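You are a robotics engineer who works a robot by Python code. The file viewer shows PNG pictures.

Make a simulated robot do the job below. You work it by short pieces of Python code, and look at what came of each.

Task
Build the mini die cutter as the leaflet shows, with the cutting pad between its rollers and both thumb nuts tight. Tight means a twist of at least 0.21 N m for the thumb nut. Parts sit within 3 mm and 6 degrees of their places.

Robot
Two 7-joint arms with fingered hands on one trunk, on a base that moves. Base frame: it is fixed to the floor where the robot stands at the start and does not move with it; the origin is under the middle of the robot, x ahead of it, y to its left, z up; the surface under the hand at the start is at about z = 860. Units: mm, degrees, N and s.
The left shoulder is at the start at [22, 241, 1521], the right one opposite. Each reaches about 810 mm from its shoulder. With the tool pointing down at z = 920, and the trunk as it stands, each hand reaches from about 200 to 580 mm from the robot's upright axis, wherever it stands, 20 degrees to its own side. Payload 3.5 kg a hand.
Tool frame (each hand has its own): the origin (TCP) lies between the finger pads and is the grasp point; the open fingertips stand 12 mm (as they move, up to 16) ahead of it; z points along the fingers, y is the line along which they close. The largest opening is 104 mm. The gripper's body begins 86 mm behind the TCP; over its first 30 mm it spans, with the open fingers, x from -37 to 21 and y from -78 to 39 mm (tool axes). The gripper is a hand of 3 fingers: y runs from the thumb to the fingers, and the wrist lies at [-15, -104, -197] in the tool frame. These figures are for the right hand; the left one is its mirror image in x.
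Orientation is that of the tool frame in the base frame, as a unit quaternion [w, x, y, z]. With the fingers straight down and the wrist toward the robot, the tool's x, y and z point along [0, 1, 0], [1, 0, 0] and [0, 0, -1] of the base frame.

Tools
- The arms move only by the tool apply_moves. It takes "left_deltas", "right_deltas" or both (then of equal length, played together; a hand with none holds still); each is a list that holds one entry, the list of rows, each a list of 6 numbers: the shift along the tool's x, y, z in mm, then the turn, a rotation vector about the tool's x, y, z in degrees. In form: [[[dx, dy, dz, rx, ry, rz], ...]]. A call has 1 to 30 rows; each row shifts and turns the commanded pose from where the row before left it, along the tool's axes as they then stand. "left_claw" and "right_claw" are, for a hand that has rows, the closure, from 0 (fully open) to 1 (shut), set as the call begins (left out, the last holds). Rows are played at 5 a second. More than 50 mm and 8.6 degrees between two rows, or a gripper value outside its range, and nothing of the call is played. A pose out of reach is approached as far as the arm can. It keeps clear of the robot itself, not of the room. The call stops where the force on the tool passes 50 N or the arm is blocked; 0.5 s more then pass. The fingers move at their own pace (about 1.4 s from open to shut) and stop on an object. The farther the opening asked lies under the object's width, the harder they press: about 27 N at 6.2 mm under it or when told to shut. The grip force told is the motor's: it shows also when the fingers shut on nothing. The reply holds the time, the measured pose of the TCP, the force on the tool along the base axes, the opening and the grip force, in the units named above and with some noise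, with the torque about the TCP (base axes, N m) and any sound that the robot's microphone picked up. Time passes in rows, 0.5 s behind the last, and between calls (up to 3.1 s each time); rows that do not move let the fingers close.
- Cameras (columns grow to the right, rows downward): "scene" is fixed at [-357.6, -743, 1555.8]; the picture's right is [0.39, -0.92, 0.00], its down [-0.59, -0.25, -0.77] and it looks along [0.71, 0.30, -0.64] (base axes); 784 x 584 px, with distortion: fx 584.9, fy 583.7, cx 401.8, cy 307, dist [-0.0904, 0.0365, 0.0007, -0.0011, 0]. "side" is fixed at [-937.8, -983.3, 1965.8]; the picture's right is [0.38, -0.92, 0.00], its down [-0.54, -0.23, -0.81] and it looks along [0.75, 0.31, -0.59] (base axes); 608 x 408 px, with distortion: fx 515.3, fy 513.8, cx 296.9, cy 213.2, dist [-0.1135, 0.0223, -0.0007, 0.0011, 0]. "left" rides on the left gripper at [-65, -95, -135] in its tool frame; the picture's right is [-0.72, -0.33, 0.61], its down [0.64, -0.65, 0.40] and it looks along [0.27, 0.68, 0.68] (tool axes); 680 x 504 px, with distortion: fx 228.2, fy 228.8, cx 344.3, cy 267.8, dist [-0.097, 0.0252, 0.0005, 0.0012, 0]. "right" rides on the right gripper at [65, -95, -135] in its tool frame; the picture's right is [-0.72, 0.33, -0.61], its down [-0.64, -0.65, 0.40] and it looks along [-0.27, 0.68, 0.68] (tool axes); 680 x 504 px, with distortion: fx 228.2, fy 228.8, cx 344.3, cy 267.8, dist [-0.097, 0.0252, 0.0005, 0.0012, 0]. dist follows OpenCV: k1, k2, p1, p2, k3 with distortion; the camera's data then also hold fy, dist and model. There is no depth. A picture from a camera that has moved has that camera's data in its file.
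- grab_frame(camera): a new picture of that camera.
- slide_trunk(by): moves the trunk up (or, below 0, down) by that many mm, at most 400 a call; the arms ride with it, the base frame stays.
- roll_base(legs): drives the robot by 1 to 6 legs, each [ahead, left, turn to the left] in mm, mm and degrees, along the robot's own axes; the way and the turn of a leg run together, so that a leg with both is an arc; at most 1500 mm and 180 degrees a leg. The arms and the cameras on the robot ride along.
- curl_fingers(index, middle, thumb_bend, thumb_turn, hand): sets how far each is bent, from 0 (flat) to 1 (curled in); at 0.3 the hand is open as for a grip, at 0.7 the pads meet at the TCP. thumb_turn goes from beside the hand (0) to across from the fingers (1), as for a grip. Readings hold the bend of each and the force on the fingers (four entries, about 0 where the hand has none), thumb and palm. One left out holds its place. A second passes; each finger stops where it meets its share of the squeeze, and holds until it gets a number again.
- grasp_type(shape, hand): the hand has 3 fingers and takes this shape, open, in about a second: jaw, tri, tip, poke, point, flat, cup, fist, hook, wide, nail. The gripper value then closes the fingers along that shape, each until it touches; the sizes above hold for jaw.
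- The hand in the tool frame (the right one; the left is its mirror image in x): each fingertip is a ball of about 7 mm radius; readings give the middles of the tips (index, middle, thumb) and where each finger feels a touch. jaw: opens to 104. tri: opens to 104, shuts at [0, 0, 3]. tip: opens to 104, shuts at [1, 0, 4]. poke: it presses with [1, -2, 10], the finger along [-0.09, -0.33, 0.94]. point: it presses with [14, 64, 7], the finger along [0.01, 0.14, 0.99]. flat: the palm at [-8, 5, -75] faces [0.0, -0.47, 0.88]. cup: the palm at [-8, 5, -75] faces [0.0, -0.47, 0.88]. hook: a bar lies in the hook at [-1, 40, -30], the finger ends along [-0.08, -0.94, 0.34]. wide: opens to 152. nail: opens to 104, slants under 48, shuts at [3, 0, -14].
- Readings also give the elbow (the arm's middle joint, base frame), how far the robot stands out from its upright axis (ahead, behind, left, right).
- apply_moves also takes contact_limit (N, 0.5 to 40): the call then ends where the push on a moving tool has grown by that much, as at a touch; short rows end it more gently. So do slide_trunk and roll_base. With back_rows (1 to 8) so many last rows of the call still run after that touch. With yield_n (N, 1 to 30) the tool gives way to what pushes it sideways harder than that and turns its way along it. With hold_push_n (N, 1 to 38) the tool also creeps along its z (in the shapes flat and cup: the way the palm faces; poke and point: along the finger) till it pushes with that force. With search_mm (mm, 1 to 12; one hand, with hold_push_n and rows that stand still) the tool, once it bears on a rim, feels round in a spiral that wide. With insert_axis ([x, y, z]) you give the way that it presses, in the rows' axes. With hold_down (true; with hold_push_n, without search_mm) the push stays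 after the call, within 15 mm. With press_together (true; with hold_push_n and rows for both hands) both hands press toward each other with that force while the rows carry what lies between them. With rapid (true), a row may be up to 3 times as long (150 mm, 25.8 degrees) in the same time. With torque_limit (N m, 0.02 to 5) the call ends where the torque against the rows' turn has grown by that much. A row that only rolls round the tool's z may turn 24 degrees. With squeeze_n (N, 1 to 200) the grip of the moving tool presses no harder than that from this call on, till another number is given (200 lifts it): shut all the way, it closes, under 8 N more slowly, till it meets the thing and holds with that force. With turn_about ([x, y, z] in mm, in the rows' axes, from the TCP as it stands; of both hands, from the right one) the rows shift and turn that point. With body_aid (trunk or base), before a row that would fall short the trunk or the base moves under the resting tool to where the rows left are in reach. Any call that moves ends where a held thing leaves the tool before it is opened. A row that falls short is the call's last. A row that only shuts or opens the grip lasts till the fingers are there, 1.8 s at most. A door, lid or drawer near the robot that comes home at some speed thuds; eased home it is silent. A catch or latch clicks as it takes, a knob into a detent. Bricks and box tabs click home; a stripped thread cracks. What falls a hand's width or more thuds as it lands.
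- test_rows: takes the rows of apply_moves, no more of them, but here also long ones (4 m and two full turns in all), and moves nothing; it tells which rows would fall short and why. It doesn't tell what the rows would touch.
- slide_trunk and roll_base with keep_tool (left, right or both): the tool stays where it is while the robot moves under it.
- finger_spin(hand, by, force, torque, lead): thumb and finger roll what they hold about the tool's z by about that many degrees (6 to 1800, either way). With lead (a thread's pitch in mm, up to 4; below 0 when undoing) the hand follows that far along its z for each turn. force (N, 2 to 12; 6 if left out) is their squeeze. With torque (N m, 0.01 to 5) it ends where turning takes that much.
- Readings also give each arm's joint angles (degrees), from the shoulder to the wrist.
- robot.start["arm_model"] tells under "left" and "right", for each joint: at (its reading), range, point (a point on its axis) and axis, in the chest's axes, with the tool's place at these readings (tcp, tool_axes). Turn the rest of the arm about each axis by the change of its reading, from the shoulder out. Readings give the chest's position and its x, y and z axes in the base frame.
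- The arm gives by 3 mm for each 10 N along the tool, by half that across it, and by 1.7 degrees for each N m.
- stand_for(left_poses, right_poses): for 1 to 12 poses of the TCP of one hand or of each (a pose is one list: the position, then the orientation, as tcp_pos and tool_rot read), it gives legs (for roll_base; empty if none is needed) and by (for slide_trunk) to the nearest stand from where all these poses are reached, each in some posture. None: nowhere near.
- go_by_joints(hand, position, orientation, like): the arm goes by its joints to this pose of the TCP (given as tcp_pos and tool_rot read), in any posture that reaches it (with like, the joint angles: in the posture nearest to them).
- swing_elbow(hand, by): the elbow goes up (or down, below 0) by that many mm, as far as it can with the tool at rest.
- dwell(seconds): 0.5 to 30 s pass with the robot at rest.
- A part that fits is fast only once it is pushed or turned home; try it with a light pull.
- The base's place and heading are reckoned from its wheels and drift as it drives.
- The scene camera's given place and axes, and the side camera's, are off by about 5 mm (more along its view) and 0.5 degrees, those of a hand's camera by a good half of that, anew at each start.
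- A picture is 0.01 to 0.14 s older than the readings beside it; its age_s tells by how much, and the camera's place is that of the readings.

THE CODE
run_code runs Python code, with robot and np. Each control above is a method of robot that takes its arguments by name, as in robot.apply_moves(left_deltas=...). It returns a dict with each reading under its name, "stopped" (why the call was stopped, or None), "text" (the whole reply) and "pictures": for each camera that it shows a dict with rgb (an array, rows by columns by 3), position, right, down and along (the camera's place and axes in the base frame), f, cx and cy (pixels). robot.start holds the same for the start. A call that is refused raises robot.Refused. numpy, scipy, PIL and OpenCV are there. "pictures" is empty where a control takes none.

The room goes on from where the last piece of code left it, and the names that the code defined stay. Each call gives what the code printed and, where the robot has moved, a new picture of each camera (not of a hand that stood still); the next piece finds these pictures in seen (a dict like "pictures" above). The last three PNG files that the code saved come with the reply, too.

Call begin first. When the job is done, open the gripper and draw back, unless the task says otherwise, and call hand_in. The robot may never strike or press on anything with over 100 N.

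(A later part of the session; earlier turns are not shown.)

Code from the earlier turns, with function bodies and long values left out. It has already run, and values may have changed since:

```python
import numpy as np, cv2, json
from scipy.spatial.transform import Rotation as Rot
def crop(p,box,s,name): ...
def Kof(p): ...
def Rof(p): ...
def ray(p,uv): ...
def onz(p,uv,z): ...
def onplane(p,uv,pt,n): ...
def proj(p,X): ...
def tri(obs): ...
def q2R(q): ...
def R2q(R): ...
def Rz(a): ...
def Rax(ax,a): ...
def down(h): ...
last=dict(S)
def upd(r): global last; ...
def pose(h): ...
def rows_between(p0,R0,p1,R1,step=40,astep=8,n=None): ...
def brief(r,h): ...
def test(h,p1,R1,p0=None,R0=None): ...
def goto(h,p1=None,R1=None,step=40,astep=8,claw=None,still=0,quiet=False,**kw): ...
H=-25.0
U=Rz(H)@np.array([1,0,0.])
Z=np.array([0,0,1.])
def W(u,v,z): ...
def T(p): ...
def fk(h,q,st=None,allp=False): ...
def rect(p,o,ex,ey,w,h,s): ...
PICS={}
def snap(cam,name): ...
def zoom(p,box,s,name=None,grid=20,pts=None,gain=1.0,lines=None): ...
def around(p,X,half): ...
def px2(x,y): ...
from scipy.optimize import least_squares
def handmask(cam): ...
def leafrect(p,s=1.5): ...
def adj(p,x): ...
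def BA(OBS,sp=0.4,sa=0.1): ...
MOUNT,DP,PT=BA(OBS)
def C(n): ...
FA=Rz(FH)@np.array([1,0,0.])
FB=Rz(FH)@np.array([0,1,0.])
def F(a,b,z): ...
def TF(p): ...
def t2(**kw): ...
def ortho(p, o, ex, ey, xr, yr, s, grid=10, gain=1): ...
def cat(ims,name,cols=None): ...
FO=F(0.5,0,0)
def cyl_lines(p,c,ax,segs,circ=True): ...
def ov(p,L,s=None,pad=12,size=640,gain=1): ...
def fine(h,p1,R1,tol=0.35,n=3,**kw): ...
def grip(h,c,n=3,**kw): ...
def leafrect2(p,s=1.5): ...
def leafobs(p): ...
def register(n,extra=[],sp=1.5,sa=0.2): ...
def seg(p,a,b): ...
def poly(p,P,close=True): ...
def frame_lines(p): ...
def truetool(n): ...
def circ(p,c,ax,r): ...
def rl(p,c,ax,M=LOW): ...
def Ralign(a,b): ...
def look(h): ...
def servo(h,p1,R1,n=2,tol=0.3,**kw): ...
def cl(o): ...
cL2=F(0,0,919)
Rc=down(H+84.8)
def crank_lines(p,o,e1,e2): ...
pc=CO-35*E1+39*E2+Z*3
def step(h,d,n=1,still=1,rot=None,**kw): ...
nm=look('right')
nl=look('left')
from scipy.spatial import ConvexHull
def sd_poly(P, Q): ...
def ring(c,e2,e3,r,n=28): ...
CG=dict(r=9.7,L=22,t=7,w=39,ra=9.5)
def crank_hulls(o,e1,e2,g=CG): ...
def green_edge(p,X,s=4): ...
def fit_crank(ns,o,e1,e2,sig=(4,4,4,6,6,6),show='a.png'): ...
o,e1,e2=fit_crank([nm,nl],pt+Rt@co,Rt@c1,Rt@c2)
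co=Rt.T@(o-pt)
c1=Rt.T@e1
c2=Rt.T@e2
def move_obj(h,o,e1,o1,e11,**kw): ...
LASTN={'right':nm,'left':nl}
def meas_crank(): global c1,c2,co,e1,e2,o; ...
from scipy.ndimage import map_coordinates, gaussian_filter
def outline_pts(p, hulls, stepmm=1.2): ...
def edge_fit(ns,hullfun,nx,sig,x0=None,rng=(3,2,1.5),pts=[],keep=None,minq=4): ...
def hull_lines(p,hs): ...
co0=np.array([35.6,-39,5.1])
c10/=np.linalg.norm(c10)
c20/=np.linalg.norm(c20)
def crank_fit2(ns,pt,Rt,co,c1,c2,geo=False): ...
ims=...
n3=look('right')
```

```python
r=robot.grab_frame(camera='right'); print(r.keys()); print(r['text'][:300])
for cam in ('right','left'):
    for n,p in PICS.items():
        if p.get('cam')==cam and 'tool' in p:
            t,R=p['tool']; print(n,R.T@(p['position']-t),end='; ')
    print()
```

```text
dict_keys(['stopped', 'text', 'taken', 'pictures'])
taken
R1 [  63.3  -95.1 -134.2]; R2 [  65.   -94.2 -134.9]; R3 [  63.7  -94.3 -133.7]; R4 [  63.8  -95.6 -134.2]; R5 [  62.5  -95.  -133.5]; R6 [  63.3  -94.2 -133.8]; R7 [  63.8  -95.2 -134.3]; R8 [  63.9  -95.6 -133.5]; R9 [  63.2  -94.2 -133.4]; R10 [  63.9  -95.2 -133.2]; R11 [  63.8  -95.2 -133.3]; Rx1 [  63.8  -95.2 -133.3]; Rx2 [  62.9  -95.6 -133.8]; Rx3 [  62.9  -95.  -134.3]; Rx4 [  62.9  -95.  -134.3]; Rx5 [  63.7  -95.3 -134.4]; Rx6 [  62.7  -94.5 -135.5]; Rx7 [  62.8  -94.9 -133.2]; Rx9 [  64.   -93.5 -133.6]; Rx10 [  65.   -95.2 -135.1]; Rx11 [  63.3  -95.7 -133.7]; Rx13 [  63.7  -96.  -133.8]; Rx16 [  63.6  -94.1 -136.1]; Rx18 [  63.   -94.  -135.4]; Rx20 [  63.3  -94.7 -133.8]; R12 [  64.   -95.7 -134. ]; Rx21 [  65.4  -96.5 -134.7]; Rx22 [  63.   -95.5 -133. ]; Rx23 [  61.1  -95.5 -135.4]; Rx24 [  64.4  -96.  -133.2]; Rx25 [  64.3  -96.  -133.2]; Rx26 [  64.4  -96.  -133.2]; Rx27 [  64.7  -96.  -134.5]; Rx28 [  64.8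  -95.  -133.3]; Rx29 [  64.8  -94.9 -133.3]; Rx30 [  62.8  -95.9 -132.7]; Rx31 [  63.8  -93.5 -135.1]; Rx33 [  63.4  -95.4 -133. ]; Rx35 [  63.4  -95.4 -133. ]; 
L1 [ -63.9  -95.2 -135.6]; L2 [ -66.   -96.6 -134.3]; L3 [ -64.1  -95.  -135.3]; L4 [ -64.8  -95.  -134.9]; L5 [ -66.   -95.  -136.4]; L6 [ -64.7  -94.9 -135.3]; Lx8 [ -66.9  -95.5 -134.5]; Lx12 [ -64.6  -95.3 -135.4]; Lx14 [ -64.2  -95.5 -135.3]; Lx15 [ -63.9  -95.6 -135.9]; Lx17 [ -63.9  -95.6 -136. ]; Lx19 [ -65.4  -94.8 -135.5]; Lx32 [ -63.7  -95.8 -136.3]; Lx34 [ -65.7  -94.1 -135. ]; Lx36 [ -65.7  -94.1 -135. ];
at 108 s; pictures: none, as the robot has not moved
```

```python
CM={}
for cam in ('right','left'):
    ts=[];Rs=[]
    for n,p in PICS.items():
        if p.get('cam')==cam and 'tool' in p:
            t,R=p['tool']; q=adj(p,MOUNT[cam]); ts.append(R.T@(q['position']-t)); Rs.append(R.T@Rof(q).T)
    CM[cam]=(np.mean(ts,0),Rot.from_matrix(np.array(Rs)).mean().as_matrix())
    print(cam,CM[cam][0],np.degrees((Rot.from_matrix(np.array(Rs))*Rot.from_matrix(CM[cam][1]).inv()).as_rotvec()).std(0).round(2).tolist())
def truetool(n):
    p=C(n); t,Rm=CM[p['cam']]; R=Rof(p).T@Rm.T; return p['position']-R@t,R
for n in ['Rx%d'%i for i in range(22,31)]: print(n,Rc.T@(truetool(n)[0]-pc),Rc.T@(PICS[n]['tool'][0]-pc))
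for n in ['Rx%d'%i for i in (1,2,3,4,5,6,7,9,10,11,13)]: print(n,TF(truetool(n)[0]),TF(PICS[n]['tool'][0]))
CG=dict(r=9.9,L=20.5,t=6.9,w=39,ra=9.7)
co0=np.array([34.,-40,5.1])
for a,b in (('Rx31','Lx32'),('Rx33','Lx34')):
    pt,Rt=truetool(a); res,g,im=crank_fit2([a,b],pt,Rt,co0,c10,c20)
```

```text
right [  62.1  -93.7 -133.7] [0.09, 0.09, 0.08]
left [ -64.9  -94.2 -135.5] [0.06, 0.06, 0.05]
Rx22 [ 0.2 -0.9 -5.7] [ 1.7 -3.5 -6.8]
Rx23 [ 1.2 -1.5 -0.1] [ 3.6 -3.5  0.1]
Rx24 [-1.9 -0.7 -0.4] [-0.7 -2.8 -0.6]
Rx25 [-1.9 -0.5 -0.2] [-0.5 -2.7 -0.5]
Rx26 [-1.6 -0.8 -0.3] [-0.6 -2.8 -0.5]
Rx27 [-1.  -0.4 -0.2] [-0.8 -2.2  0.2]
Rx28 [ 0.6 -1.6 -0.5] [ 1.2 -4.7 -1.3]
Rx29 [ 0.4 -1.6 -0.3] [ 1.2 -4.8 -1.3]
Rx30 [  1.2  -1.2 -40.3] [  1.9  -2.8 -41.8]
Rx1 [   2.7    0.7 1035.3] [   1.9    2.2 1036.2]
Rx2 [  -1.9    2.1 1001.7] [  -2.2    2.9 1001.8]
Rx3 [   0.3    1.4 1003.7] [  -0.4    2.5 1003.7]
Rx4 [   0.4    1.  1003.5] [  -0.4    2.1 1003.5]
Rx5 [ -0.1   0.1 991. ] [ -0.9   1.1 990.8]
Rx6 [  0.1   1.4 990.5] [ -0.5   2.  988.8]
Rx7 [ -0.1   2.  968.7] [ -0.6   2.1 969. ]
Rx9 [ -1.3   2.  956.7] [ -2.6   3.  957. ]
Rx10 [  1.9   2.  937.7] [  1.4   2.3 936.8]
Rx11 [  1.8   1.5 932.5] [  1.4   2.7 932.1]
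Rx13 [  4.4   2.4 922.7] [  4.3   3.3 922.5]
edge fit [0.19, -1.24, 1.01, -1.7, 1.04, -0.57, 0.0, -0.0, 0.0, 0.0, 0.0] n [113, 66] med 0.23
hub [  2.  -91.  916.5] [0.037, 0.999, -0.003] [0.997, -0.036, 0.069] inhand [ 34.2 -41.2   6.2] [0.999, 0.039, 0.002]
edge fit [-0.27, -1.35, -0.26, -0.75, 2.85, -0.92, 0.0, -0.0, 0.0, 0.0, 0.0] n [107, 62] med 0.23
hub [ -1.  -75.9 920.5] [-0.025, 0.995, 0.094] [0.998, 0.02, 0.052] inhand [ 33.8 -41.4   4.9] [0.999, 0.032, -0.029]
at 108 s; pictures: none, as the robot has not moved
```

```python
co=np.array([34,-41.3,5.5]);c1=np.array([1,0.035,-0.015]);c1/=np.linalg.norm(c1);c2=np.array([-.035,1,-.055]);c2-=c1*(c1@c2);c2/=np.linalg.norm(c2)
def move_true(h,n,dfun,**kw):
    pass
def shift_obj(h,n,o,e1,o1,e11,stepmm=4,astep=1.5,still=2,**kw):
    pt,Rt=truetool(n); M=Ralign(e1,e11); p1=o1+M@(pt-o)
    rows=rows_between(pt,Rt,p1,M@Rt,stepmm,astep)+[[0.]*6]*still
    r=upd(robot.apply_moves(**{h+'_deltas':[rows]},**kw)); brief(r,h); return r
def meas_crank():
    global nm,nl,o,e1,e2,pt,Rt
    nm=look('right'); nl=look('left'); pt,Rt=truetool(nm)
    print('pred',TF(pt+Rt@co),np.round(TF(FO+Rt@c1),3).tolist())
    (o,e1,e2),g,im=crank_fit2([nm,nl],pt,Rt,co,c1,c2); cat(im,'a.png')
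pt,Rt=truetool('Rx35')
r=shift_obj('right','Rx35',pt+Rt@co,Rt@c1,F(0,-70.5,919),FB,contact_limit=4)
meas_crank()
```

```text
right t 109.4 stop: None pos [290.6, -550.8, 925.7] F [-0.2, 0.1, 0.8] T [0.01, 0.02, -0.05] open 14.5 grip 15.9
   >> left_mean force: [-0.18, -0.62, -0.29]
   >> right_mean force: [-0.13, -0.57, -0.52]
   >> right_touch: [[5.2, 8.2, 2.5], [-9.1, 8.6, 4.1], [-1.0, -11.8, 2.6]]
   >> right joints allow a turn about the tool's z of: [100.0, -100.0]
Rx37 25 rms 0.1 shift(frame axes) [0.41, -0.46, 0.2] rot [0.05, -0.13, 0.03]
Lx38 54 rms 0.05 shift(frame axes) [-0.71, 0.15, 0.16] rot [0.02, 0.03, 0.01]
pred [ -0.4 -70.3 919.8] [0.006, 1.0, 0.0]
edge fit [-0.34, -0.13, -1.0, 0.28, 1.38, -0.47, 0.0, -0.0, 0.0, 0.0, 0.0] n [111, 66] med 0.23
hub [ -0.6 -70.6 920.7] [-0.004, 1.0, 0.024] [0.999, 0.003, 0.044] inhand [ 33.6 -41.5   4.5] [0.999, 0.026, -0.039]
at 109 s; pictures: scene, right, side, a.png
```

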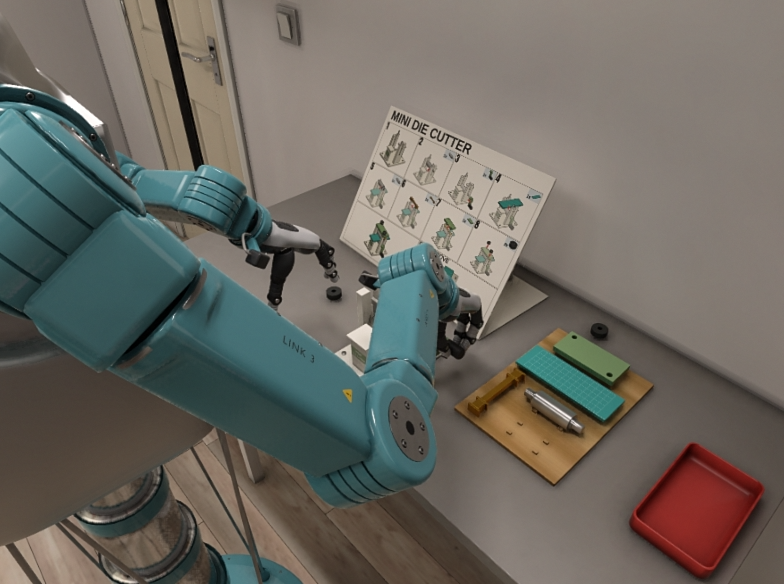

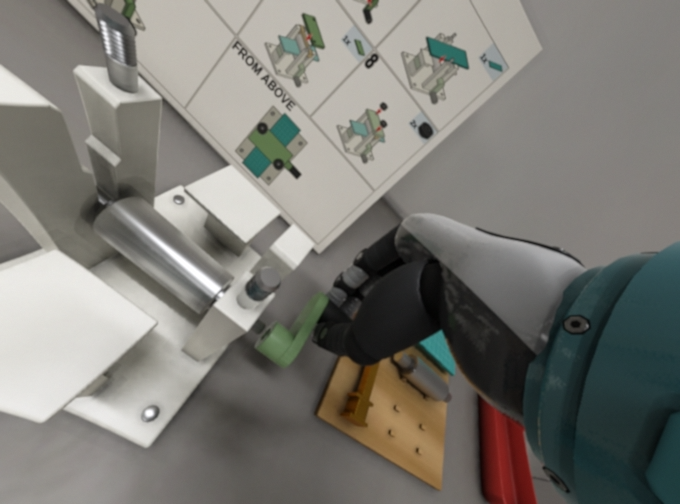

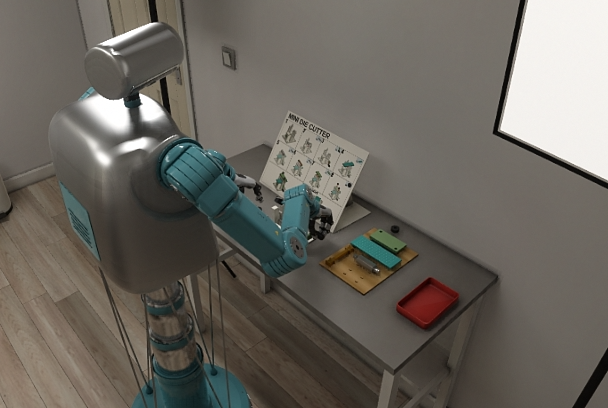

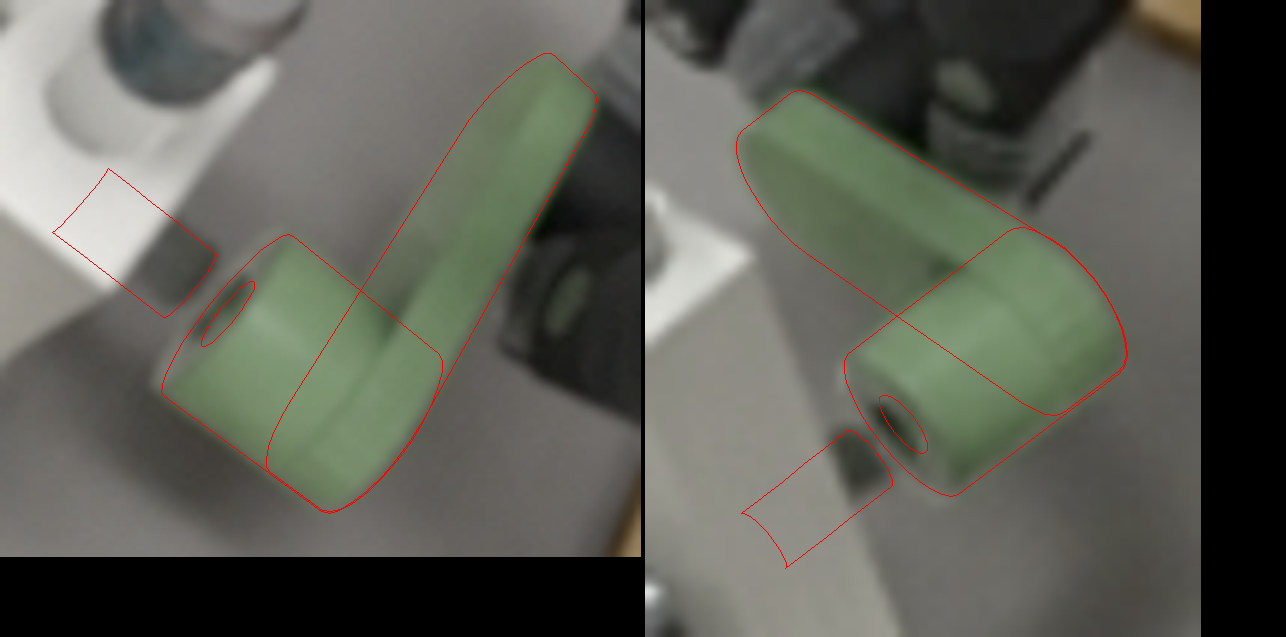

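```python
r=shift_obj('right',nm,o,e1,F(0,-69,919),FB,stepmm=1,contact_limit=4)
meas_crank()
d=F(0,-62,919)-o; d=FA*np.clip(d@FA,-1,1)*.7+FB*(d@FB)+Z*np.clip(d[2],-1,1)*.7; print(d@FA,d@FB,d[2])
r=step('right',d,n=7,still=2,contact_limit=4); brief(r,'right')
meas_crank()
```

```text
right t 110.4 stop: None pos [293.4, -549.5, 924.3] F [0.5, 0.5, -0.2] T [-0.04, 0.02, -0.02] open 13.7 grip 15.7
   >> left_mean force: [-0.32, -0.32, -0.33]
   >> right_mean force: [-0.36, -0.34, 0.08]
   >> right_touch: [[6.5, 9.6, 2.6], [-9.9, 7.6, 4.3], [0.0, -10.5, 3.3]]
   >> right joints allow a turn about the tool's z of: [100.0, -100.0]
Rx39 25 rms 0.11 shift(frame axes) [0.56, -0.2, -0.92] rot [0.01, -0.11, -0.04]
Lx40 54 rms 0.05 shift(frame axes) [-0.77, 0.15, 0.17] rot [0.02, 0.03, 0.01]
pred [  0.3 -68.3 917.4] [0.006, 1.0, -0.021]
edge fit [0.61, -0.13, -2.19, 0.98, 1.56, 0.4, 0.0, 0.0, -0.0, 0.0, 0.0] n [101, 57] med 0.24
hub [  0.1 -67.6 919.6] [0.012, 1.0, 0.006] [0.999, -0.012, 0.034] inhand [ 34.6 -41.5   3.3] [0.998, 0.041, -0.043]
-0.05044495936896384 5.6403951950694875 -0.4186020096832521
right t 112.4 stop: None pos [294.5, -545.3, 922.7] F [-0.6, -0.8, 0.2] T [0.0, 0.02, 0.04] open 14.0 grip 16.0
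   >> left_mean force: [0.37, 0.48, -0.39]
   >> right_mean force: [0.5, -0.7, 0.2]
   >> right_touch: [[5.1, 8.6, 2.8], [-11.3, 9.8, 4.0], [-1.0, -10.0, 2.6]]
   >> right joints allow a turn about the tool's z of: [90.0, -100.0]
Rx41 26 rms 0.09 shift(frame axes) [0.57, -0.27, 1.04] rot [0.07, -0.05, 0.04]
Lx42 54 rms 0.05 shift(frame axes) [-0.65, 0.17, 0.13] rot [0.02, 0.03, 0.0]
pred [  0.2 -63.5 916.9] [0.005, 1.0, -0.021]
edge fit [-3.34, -1.93, -1.82, 0.39, 2.08, -3.81, 0.0, 0.0, -0.0, 0.0, 0.0] n [94, 55] med 0.23
hub [ -1.9 -66.8 918.7] [-0.064, 0.998, 0.012] [0.997, 0.063, 0.046] inhand [ 30.7 -43.4   3.8] [0.998, -0.033, -0.048]
at 112 s; pictures: scene, right, side, a.png
```

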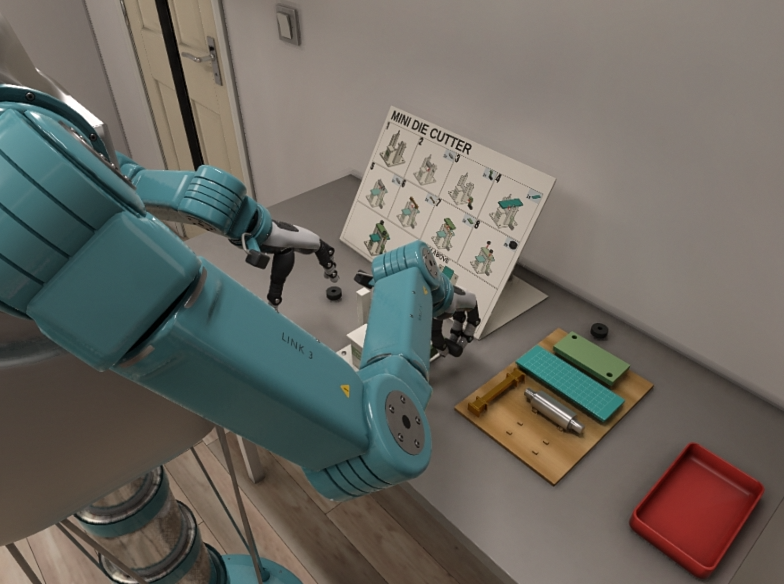

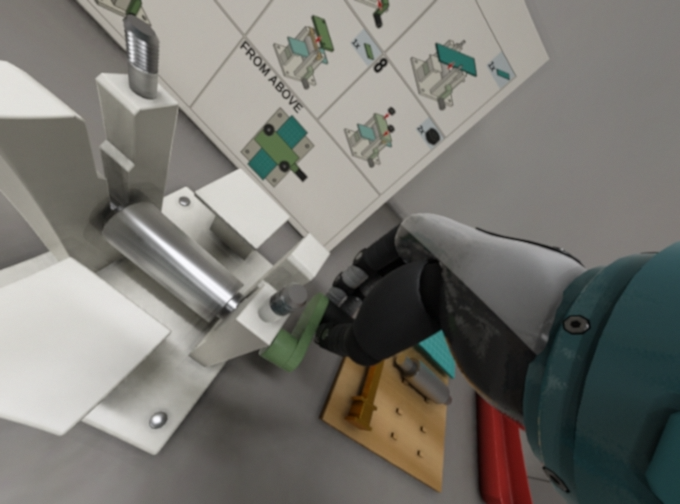

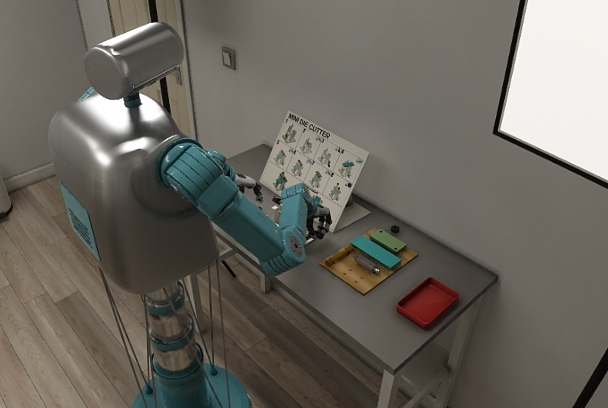

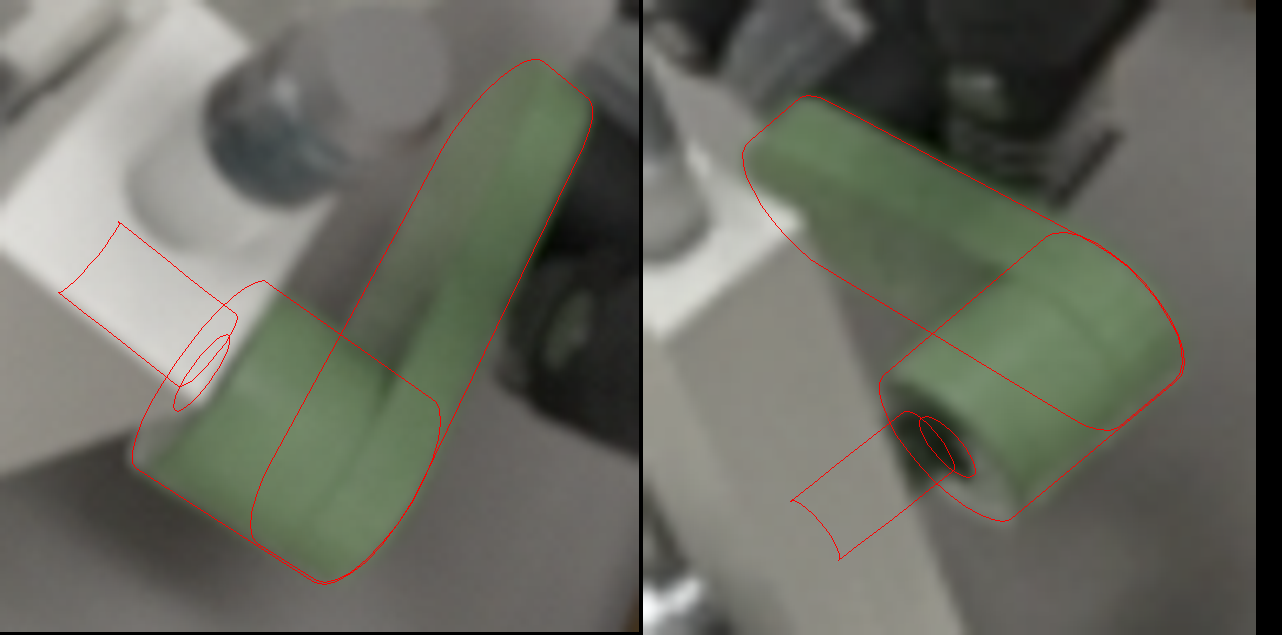

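```python
r=step('right',-FB*7,n=4,still=2); brief(r,'right')
meas_crank()
def Rfrom(y,z):
    z=np.array(z,float);z/=np.linalg.norm(z);y=np.array(y,float);y-=z*(y@z);y/=np.linalg.norm(y); return np.array([np.cross(y,z),y,z]).T
def campos(h,p,R): return p+R@CM[h][0]
def campix(h,p,R,X):
    q=dict(PICS['L1' if h=='left' else 'R1']); q['position']=campos(h,p,R); q['right'],q['down'],q['along']=(R@CM[h][1]).T; return proj(q,X)[0]
for tilt,yaw,P in ((35,0,W(330,-330,940)),(50,20,W(335,-360,930)),(65,20,W(330,-380,930)),(50,0,W(320,-380,930))):
    R=Rz(yaw)@Rax(U,-tilt)@down(H)
    print(tilt,yaw,'z',np.round(T(R[:,2]),2).tolist(),'cam',TF(campos('left',P,R)),'wrist',T(P+R@np.array([15,-104,-197])),'pix',campix('left',P,R,F(0,-66,919)),test('left',P,R)[:200])
```

```text
right t 113.7 stop: None pos [292.9, -550.4, 923.1] F [-1.1, -0.4, 0.4] T [0.0, 0.0, -0.01] open 13.9 grip 15.9
   >> left_mean force: [-0.16, -0.08, 0.04]
   >> right_mean force: [-0.12, -0.27, 0.09]
   >> right_touch: [[4.8, 9.5, 3.5], [-11.2, 7.8, 3.0], [-1.2, -10.6, 3.2]]
   >> right joints allow a turn about the tool's z of: [100.0, -100.0]
Rx43 25 rms 0.1 shift(frame axes) [-0.06, 0.6, -0.39] rot [0.08, -0.14, -0.08]
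Lx44 54 rms 0.05 shift(frame axes) [-0.7, 0.15, 0.13] rot [0.02, 0.03, 0.01]
pred [ -0.1 -69.6 917. ] [0.006, 1.0, -0.021]
edge fit [-1.68, -0.56, -0.72, 0.89, 0.37, -2.13, -0.0, -0.0, 0.0, 0.0, 0.0] n [106, 65] med 0.23
hub [ -0.7 -71.3 917.7] [-0.032, 0.999, -0.016] [0.999, 0.033, 0.036] inhand [ 32.3 -41.9   4.8] [1.0, -0.002, -0.02]
35 0 z [-0.0, -0.57, -0.82] cam [-219.1  -27.7 1088.2] wrist [ 226.  -204.7 1092.8] pix [324.3 238.1] every row is in reach
left fingertips at the last pose, as now bent (base frame): [[211.0, -469.0, 939.0], [218.0, -457.0, 929.0], [108.0, -415.0, 937.0]]
50 20 z [0.26, -0.72, -0.64] cam [-230.1  -56.  1066.8] wrist [ 182.4 -244.7 1045.1] pix [332.  235.5] every row is in reach
left fingertips at the last pose, as now bent (base frame): [[211.0, -479.0, 931.0], [213.0, -469.0, 917.0], [95.0, -464.0, 927.0]]
65 20 z [0.31, -0.85, -0.42] cam [-246.3  -44.4 1046.1] wrist [ 169.  -241.8  999.7] pix [313.2 231.9] every row is in reach
left fingertips at the last pose, as now bent (base frame): [[198.0, -494.0, 933.0], [199.0, -488.0, 917.0], [82.0, -481.0, 927.0]]
50 0 z [0.0, -0.77, -0.64] cam [-229.3  -40.  1066.8] wrist [ 216.  -219.4 1045.1] pix [276.7 231.4] every row is in reach
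left fingertips at the last pose, as now bent (base frame): [[182.0, -510.0, 931.0], [187.0, -501.0, 917.0], [77.0, -456.0, 927.0]]
at 114 s; pictures: scene, right, side, a.png
```

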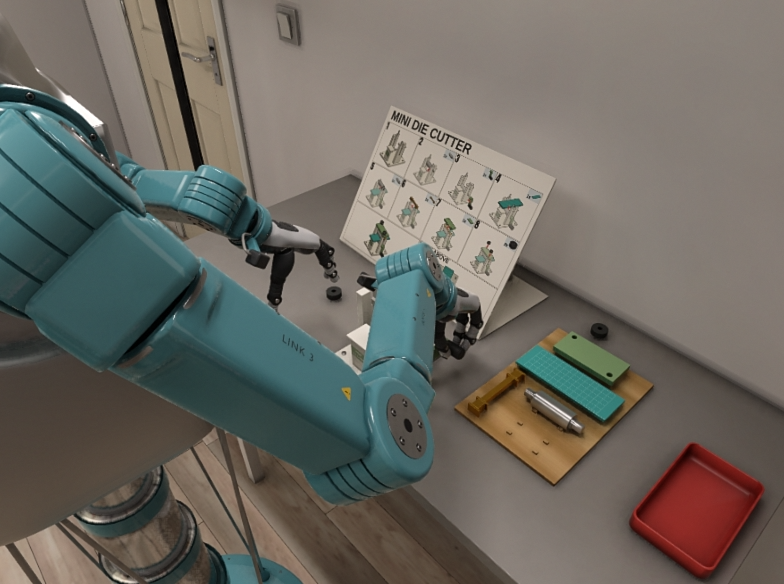

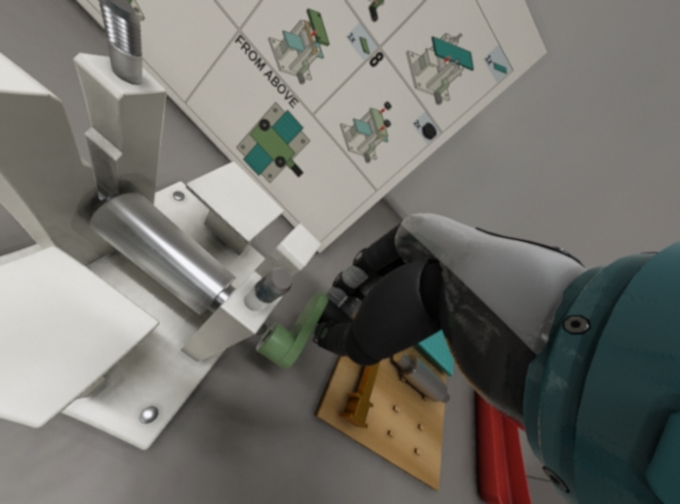

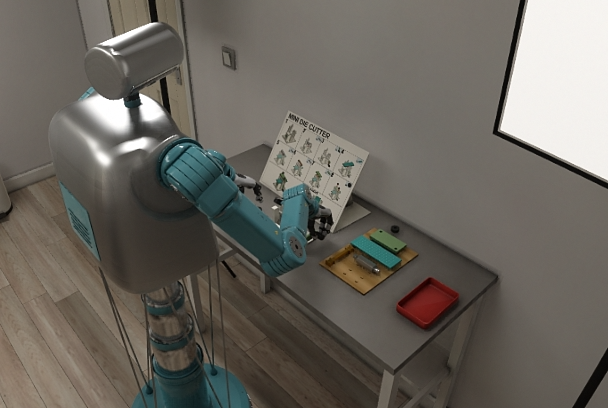

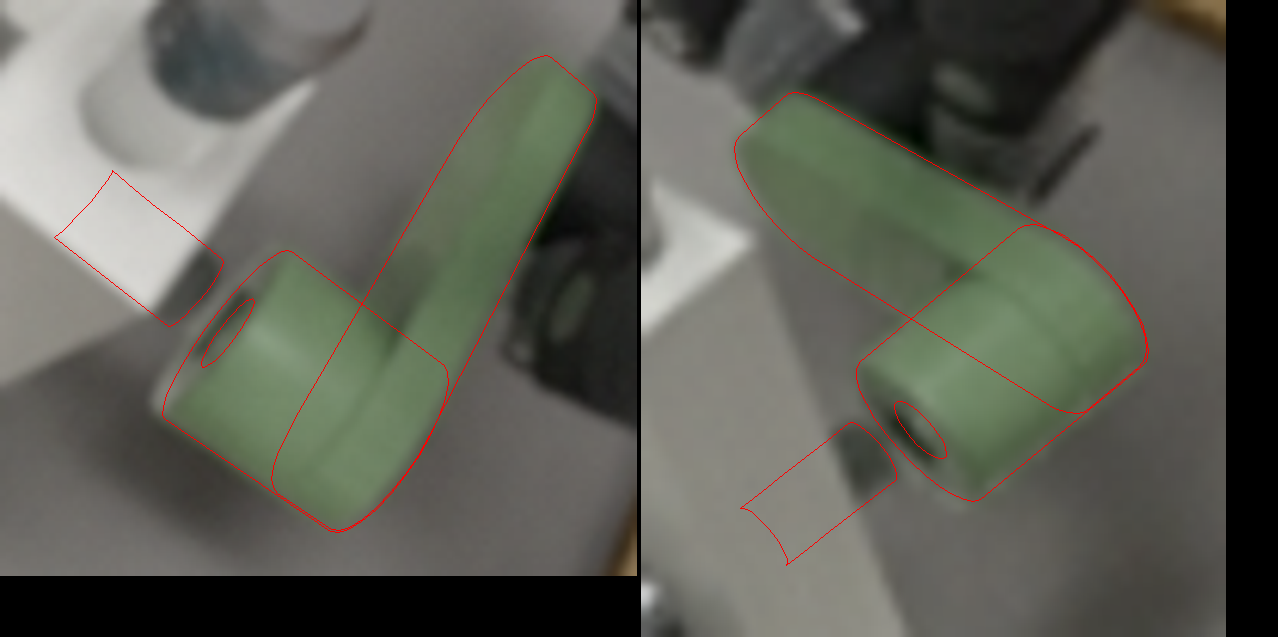

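```python
r=grip('left',0.75,n=2)
Rv=Rz(8)@Rax(U,-55)@down(H); Pv=W(322,-385,925)
print('cam',TF(campos('left',Pv,Rv)),campix('left',Pv,Rv,F(0,-66,919)))
r=goto('left',W(315,-240,985),Rz(8)@Rax(U,-30)@down(H),step=20,astep=5,contact_limit=8)
r=goto('left',Pv,Rv,step=20,astep=4,still=2,contact_limit=8)
nl2=look('left'); nm2=look('right')
zoom(PICS[nl2],around(C(nl2),F(0,-66,919),40),12,'b.png',grid=10,gain=1.3,lines=cyl_lines(C(nl2),cL2,FB,[(-66,-52,4)]))
```

```text
left t 116.4 stop: None pos [238.3, -320.2, 1002.1] F [0.1, 0.5, 0.5] T [0.0, 0.03, 0.04] open 25.5 grip 0.0
   >> left_mean force: [0.01, -0.16, 0.0]
   >> right_mean force: [-0.05, -0.15, -0.18]
   >> right_touch: [[6.0, 9.0, 3.0], [-10.2, 8.4, 4.6], [-0.4, -11.4, 2.7]]
   >> left joints allow a turn about the tool's z of: [260.0, -20.0]
   tips [[-5.9, 20.5, 4.1], [11.3, 20.9, 4.3], [-0.4, -20.7, 3.3]] ff [0.0, 0.0, 0.0, 0.0, 0.1, 0.0]
cam [-236.8  -47.  1055.9] [288.2 224. ]
left t 119.5 stop: None pos [183.9, -350.3, 983.0] F [0.8, -0.9, 0.8] T [0.01, -0.01, 0.02] open 25.5 grip 0.1
   >> right_touch: [[5.2, 9.2, 3.2], [-10.2, 7.7, 3.4], [-1.4, -11.4, 3.3]]
   >> left joints allow a turn about the tool's z of: [350.0, -60.0]
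   err [-0.2  0.3 -2. ] ang [-0.1 -0.   0.3]
left t 126.3 stop: None pos [128.7, -486.8, 923.7] F [-0.4, 0.8, -1.5] T [0.05, -0.02, -0.03] open 25.5 grip 0.1
   >> left_mean force: [-0.35, -0.07, -0.12]
   >> right_mean force: [0.13, -0.11, -0.18]
   >> right_touch: [[6.0, 8.9, 4.5], [-10.5, 7.7, 2.8], [-0.4, -10.4, 2.6]]
   >> left joints allow a turn about the tool's z of: [20.0, -40.0]
   err [-0.4 -1.8 -1.3] ang [ 0.4  0.1 -0.2]
Lx45 32 rms 0.08 shift(frame axes) [0.09, -0.36, -0.27] rot [-0.01, -0.04, -0.01]
Rx46 25 rms 0.1 shift(frame axes) [0.04, 0.54, -0.38] rot [0.07, -0.14, -0.08]
at 126 s; pictures: scene, left, side, b.png
```

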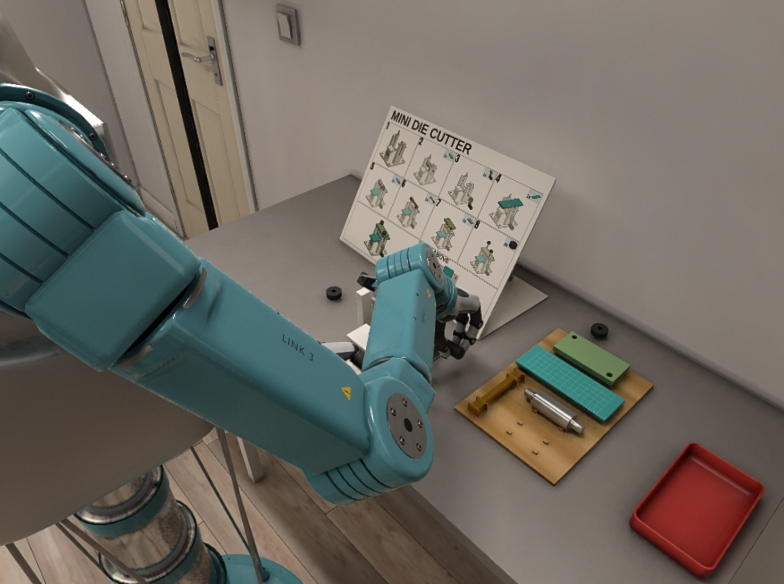

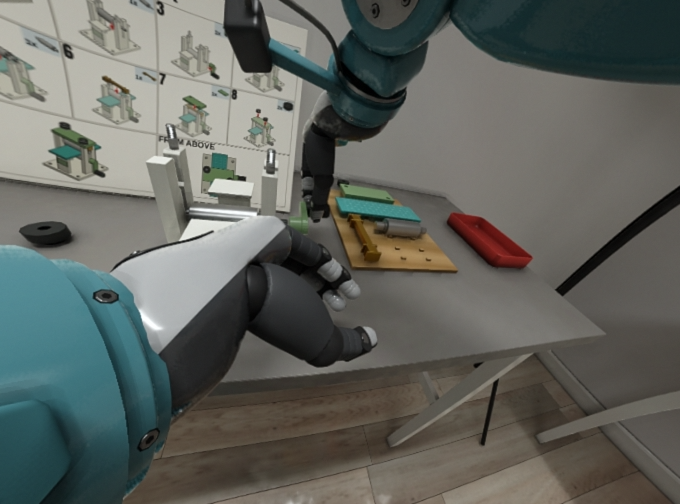

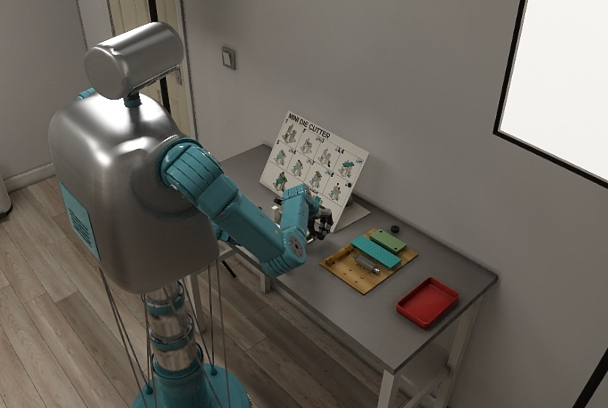

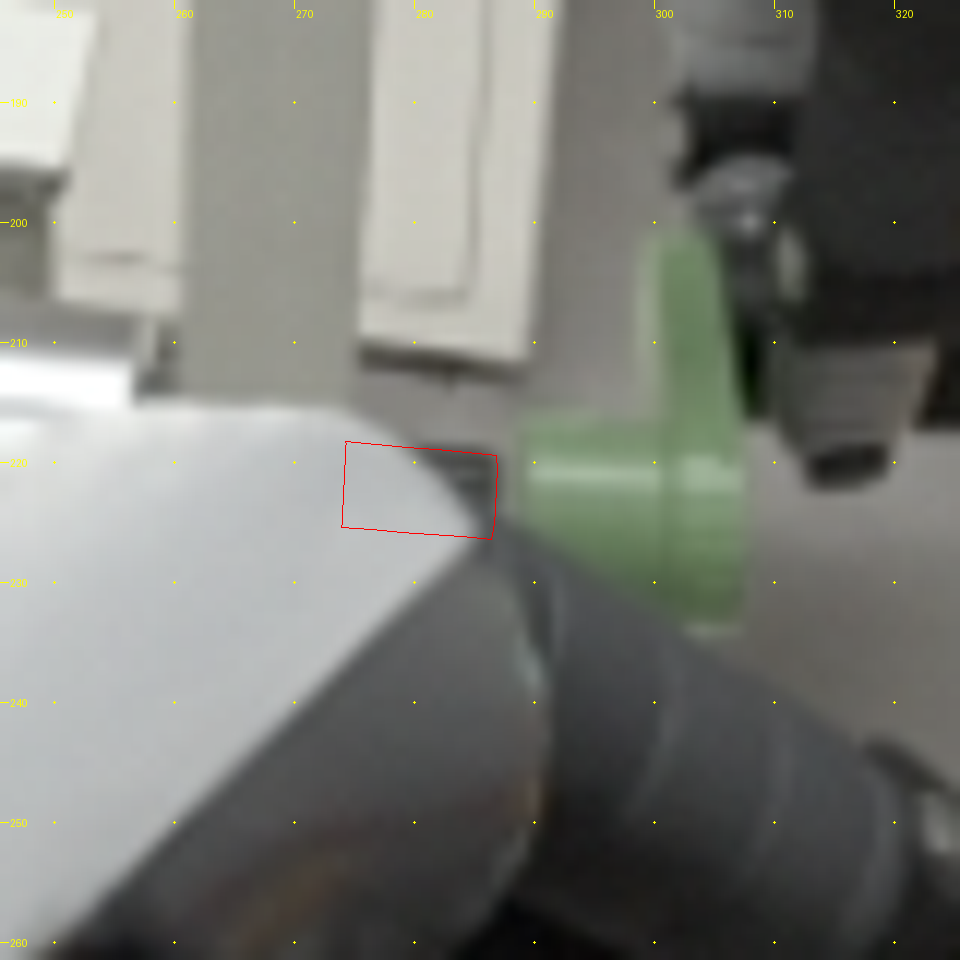

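```python
p,R=pose('left'); c=campos('left',p,R); M=Rax(C(nl2)['right'],-5.5)
p1=c+M@(p-c); print(T(p1),campix('left',p1,M@R,F(0,-66,919)))
r=goto('left',p1,M@R,step=6,astep=2,still=2,contact_limit=5)
nl2=look('left'); nm2=look('right')
zoom(PICS[nl2],around(C(nl2),F(0,-66,919),35),14,'b.png',grid=10,gain=1.3,lines=cyl_lines(C(nl2),cL2,FB,[(-66,-52,4)]))
pt,Rt=truetool(nm2)
CG=dict(r=9.9,L=21.5,t=6.9,w=39,ra=9.7)
(o,e1,e2),g,im=crank_fit2([nm2,nl,nl2],pt,Rt,np.array([33.3,-41.9,4.8]),np.array([1.,0,0]),np.array([0,1.,0])); cat(im,'a.png',2)
```

```text
[ 308.6 -386.3  913.8] [285.2 200.1]
left t 127.6 stop: None pos [117.8, -480.0, 914.4] F [0.0, 1.1, -0.3] T [0.01, -0.01, 0.0] open 25.5 grip 0.0
   >> left_mean force: [-0.68, -0.1, -0.2]
   >> right_mean force: [0.15, 0.28, -0.18]
   >> right_touch: [[5.8, 8.6, 4.1], [-10.1, 7.3, 3.2], [-0.2, -11.7, 2.5]]
   >> left joints allow a turn about the tool's z of: [30.0, -40.0]
   err [1.4 0.5 0.6] ang [-0.4 -0.4 -0.1]
Lx47 27 rms 0.09 shift(frame axes) [-0.34, 0.07, 0.18] rot [0.06, -0.05, -0.01]
Rx48 25 rms 0.1 shift(frame axes) [0.03, 0.57, -0.33] rot [0.08, -0.14, -0.08]
edge fit [0.25, 0.48, 0.23, -1.39, 1.14, -0.24, -0.0, -0.0, -0.0, 0.0, 0.0] n [91, 61, 47] med 0.32
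hub [ -0.1 -70.2 917.4] [-0.034, 0.999, -0.016] [0.999, 0.034, 0.02] inhand [ 33.5 -41.4   5. ] [1.0, -0.004, -0.02]
at 128 s; pictures: scene, left, side, b.png, a.png
```

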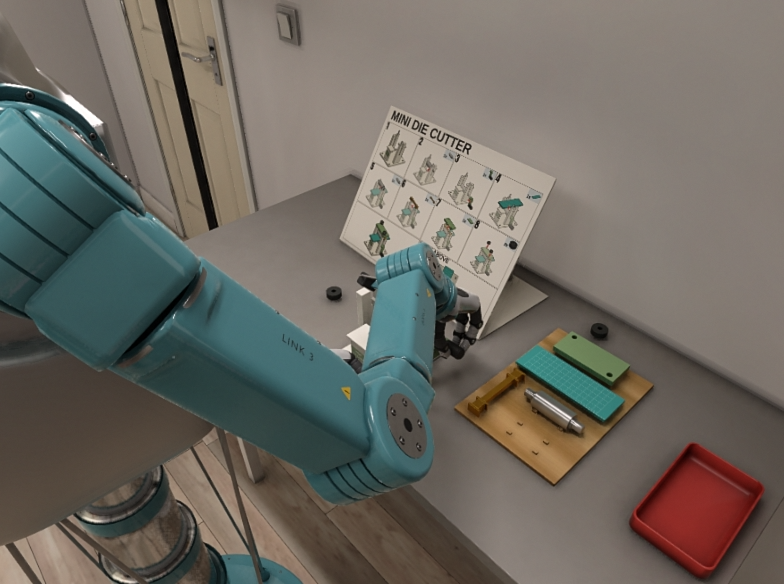

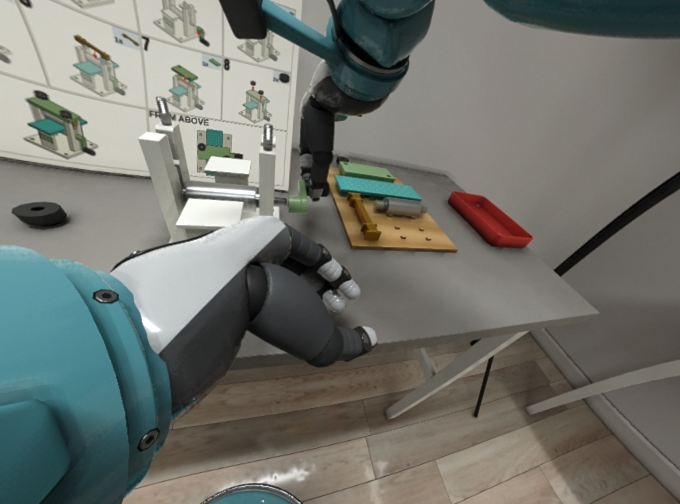

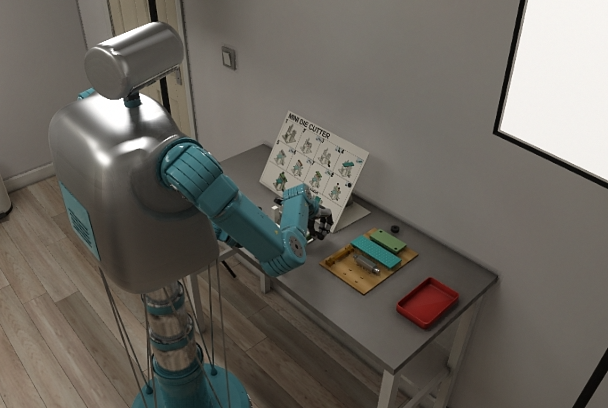

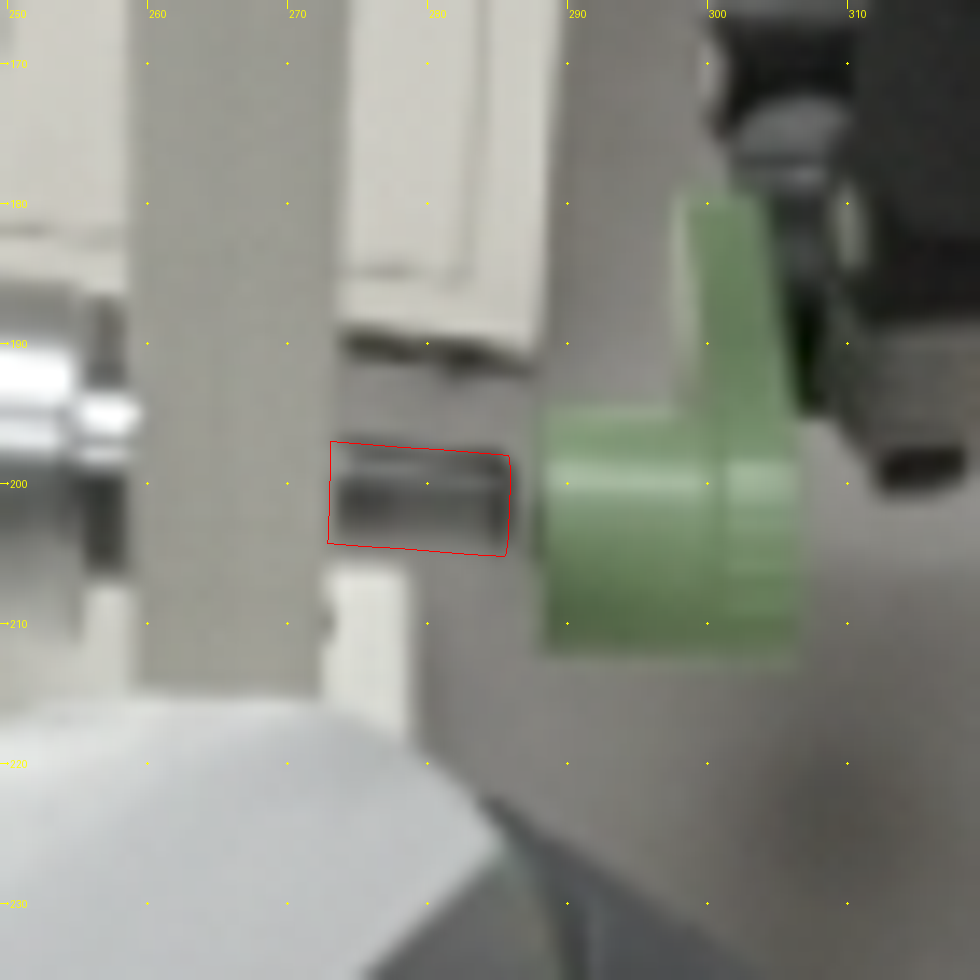

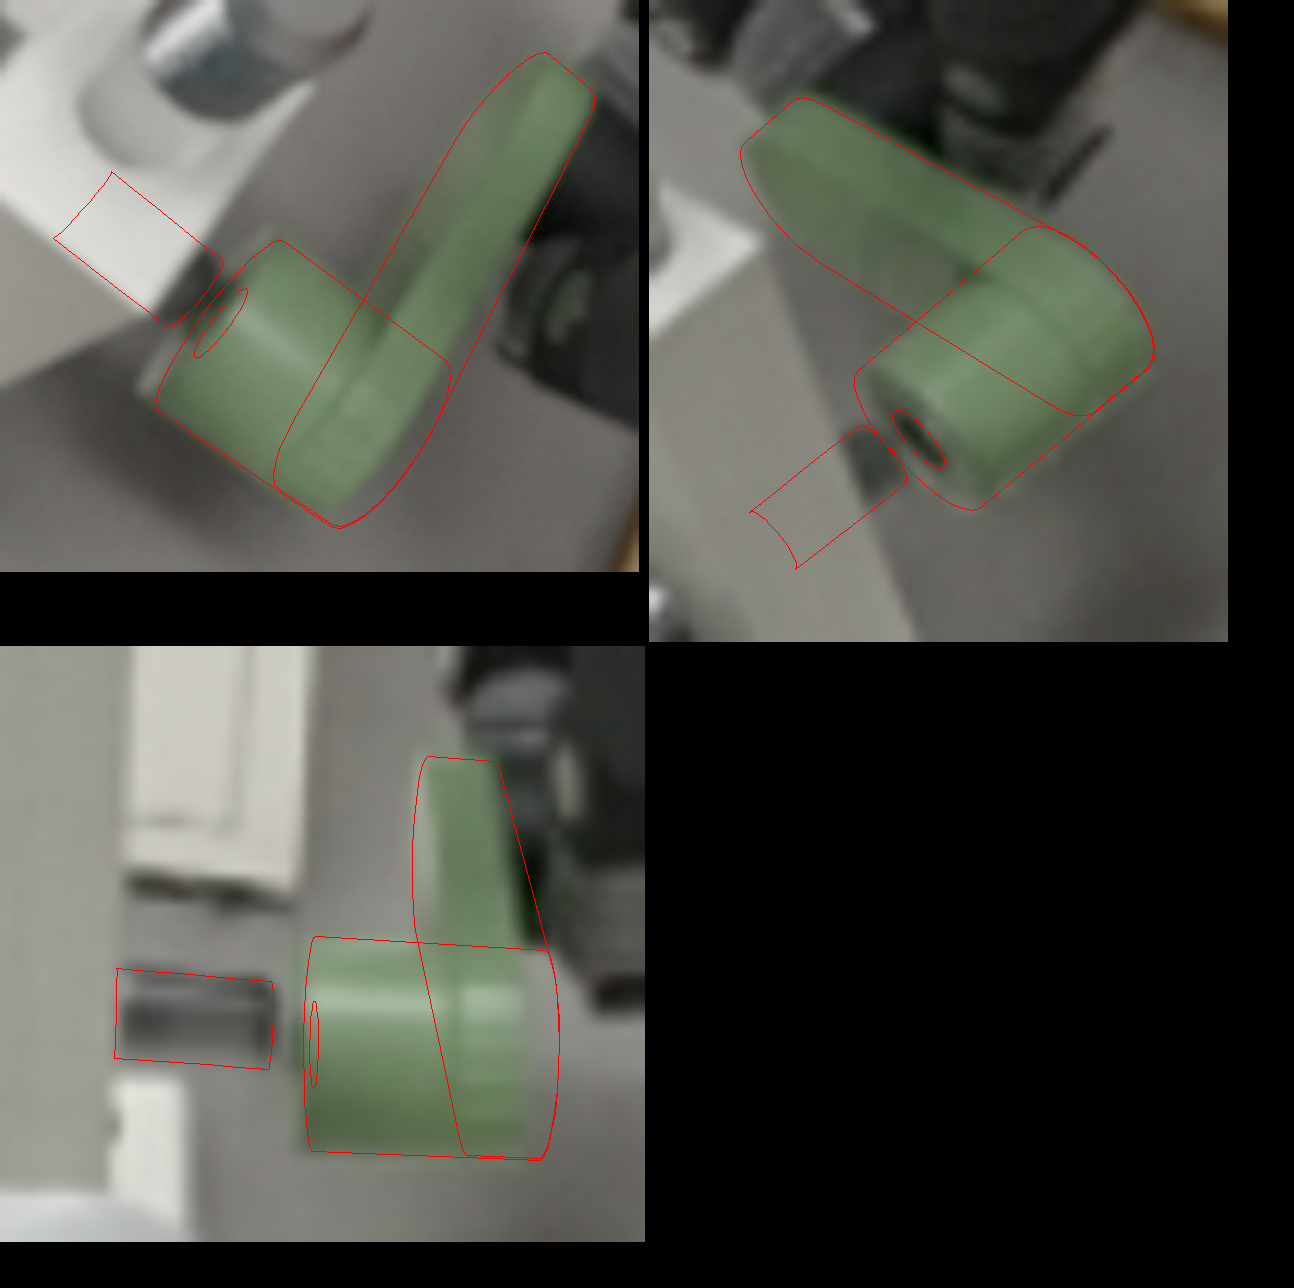

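```python
CG=dict(r=9.9,L=21.,t=6.9,w=39,ra=9.7)
co=np.array([35.5,-40.5,5.3]);c1=np.array([1,0.04,-0.02]);c1/=np.linalg.norm(c1);c2=np.array([-.04,1,-.04]);c2-=c1*(c1@c2);c2/=np.linalg.norm(c2)
def meas_crank(upd_=True):
    global nm,nl,o,e1,e2,pt,Rt,co,c1,c2
    nm=look('right'); nl=look('left'); pt,Rt=truetool(nm)
    (o,e1,e2),g,im=crank_fit2([nm,nl],pt,Rt,co,c1,c2); cat(im,'a.png')
    if upd_: co=Rt.T@(o-pt);c1=Rt.T@e1;c2=Rt.T@e2
meas_crank()
r=shift_obj('right',nm,o,e1,F(0,-68.3,919.1),FB,stepmm=1,astep=1,contact_limit=4)
meas_crank()
```

```text
Rx49 25 rms 0.1 shift(frame axes) [0.04, 0.57, -0.33] rot [0.08, -0.14, -0.08]
Lx50 27 rms 0.09 shift(frame axes) [-0.32, 0.07, 0.19] rot [0.06, -0.05, -0.01]
edge fit [-0.17, -0.34, 0.27, -0.77, -0.97, 0.2, 0.0, -0.0, 0.0, 0.0, 0.0] n [106, 49] med 0.24
hub [  0.4 -68.4 916.8] [0.015, 0.999, -0.033] [0.999, -0.013, 0.05] inhand [ 35.3 -40.8   5.6] [0.999, 0.044, -0.003]
right t 128.8 stop: None pos [291.5, -549.7, 923.3] F [-0.6, 0.0, -0.4] T [-0.01, -0.01, 0.01] open 14.1 grip 15.9
   >> left_mean force: [-0.14, -0.02, -0.13]
   >> right_mean force: [0.38, -0.38, -0.23]
   >> right_touch: [[5.6, 9.1, 4.5], [-9.3, 7.4, 2.7], [0.3, -10.8, 3.2]]
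   >> right joints allow a turn about the tool's z of: [100.0, -100.0]
Rx51 26 rms 0.09 shift(frame axes) [-0.07, -0.28, 0.51] rot [0.05, -0.03, -0.01]
Lx52 29 rms 0.1 shift(frame axes) [-0.34, 0.01, 0.23] rot [0.05, -0.05, -0.01]
edge fit [0.08, -0.13, -0.32, 0.01, 0.29, -0.18, 0.0, -0.0, -0.0, -0.0, -0.0] n [108, 50] med 0.23
hub [  0.2 -68.6 918.9] [-0.007, 1.0, 0.003] [0.999, 0.007, 0.047] inhand [ 35.4 -41.    5.3] [0.999, 0.041, -0.008]
at 129 s; pictures: scene, side, a.png
```

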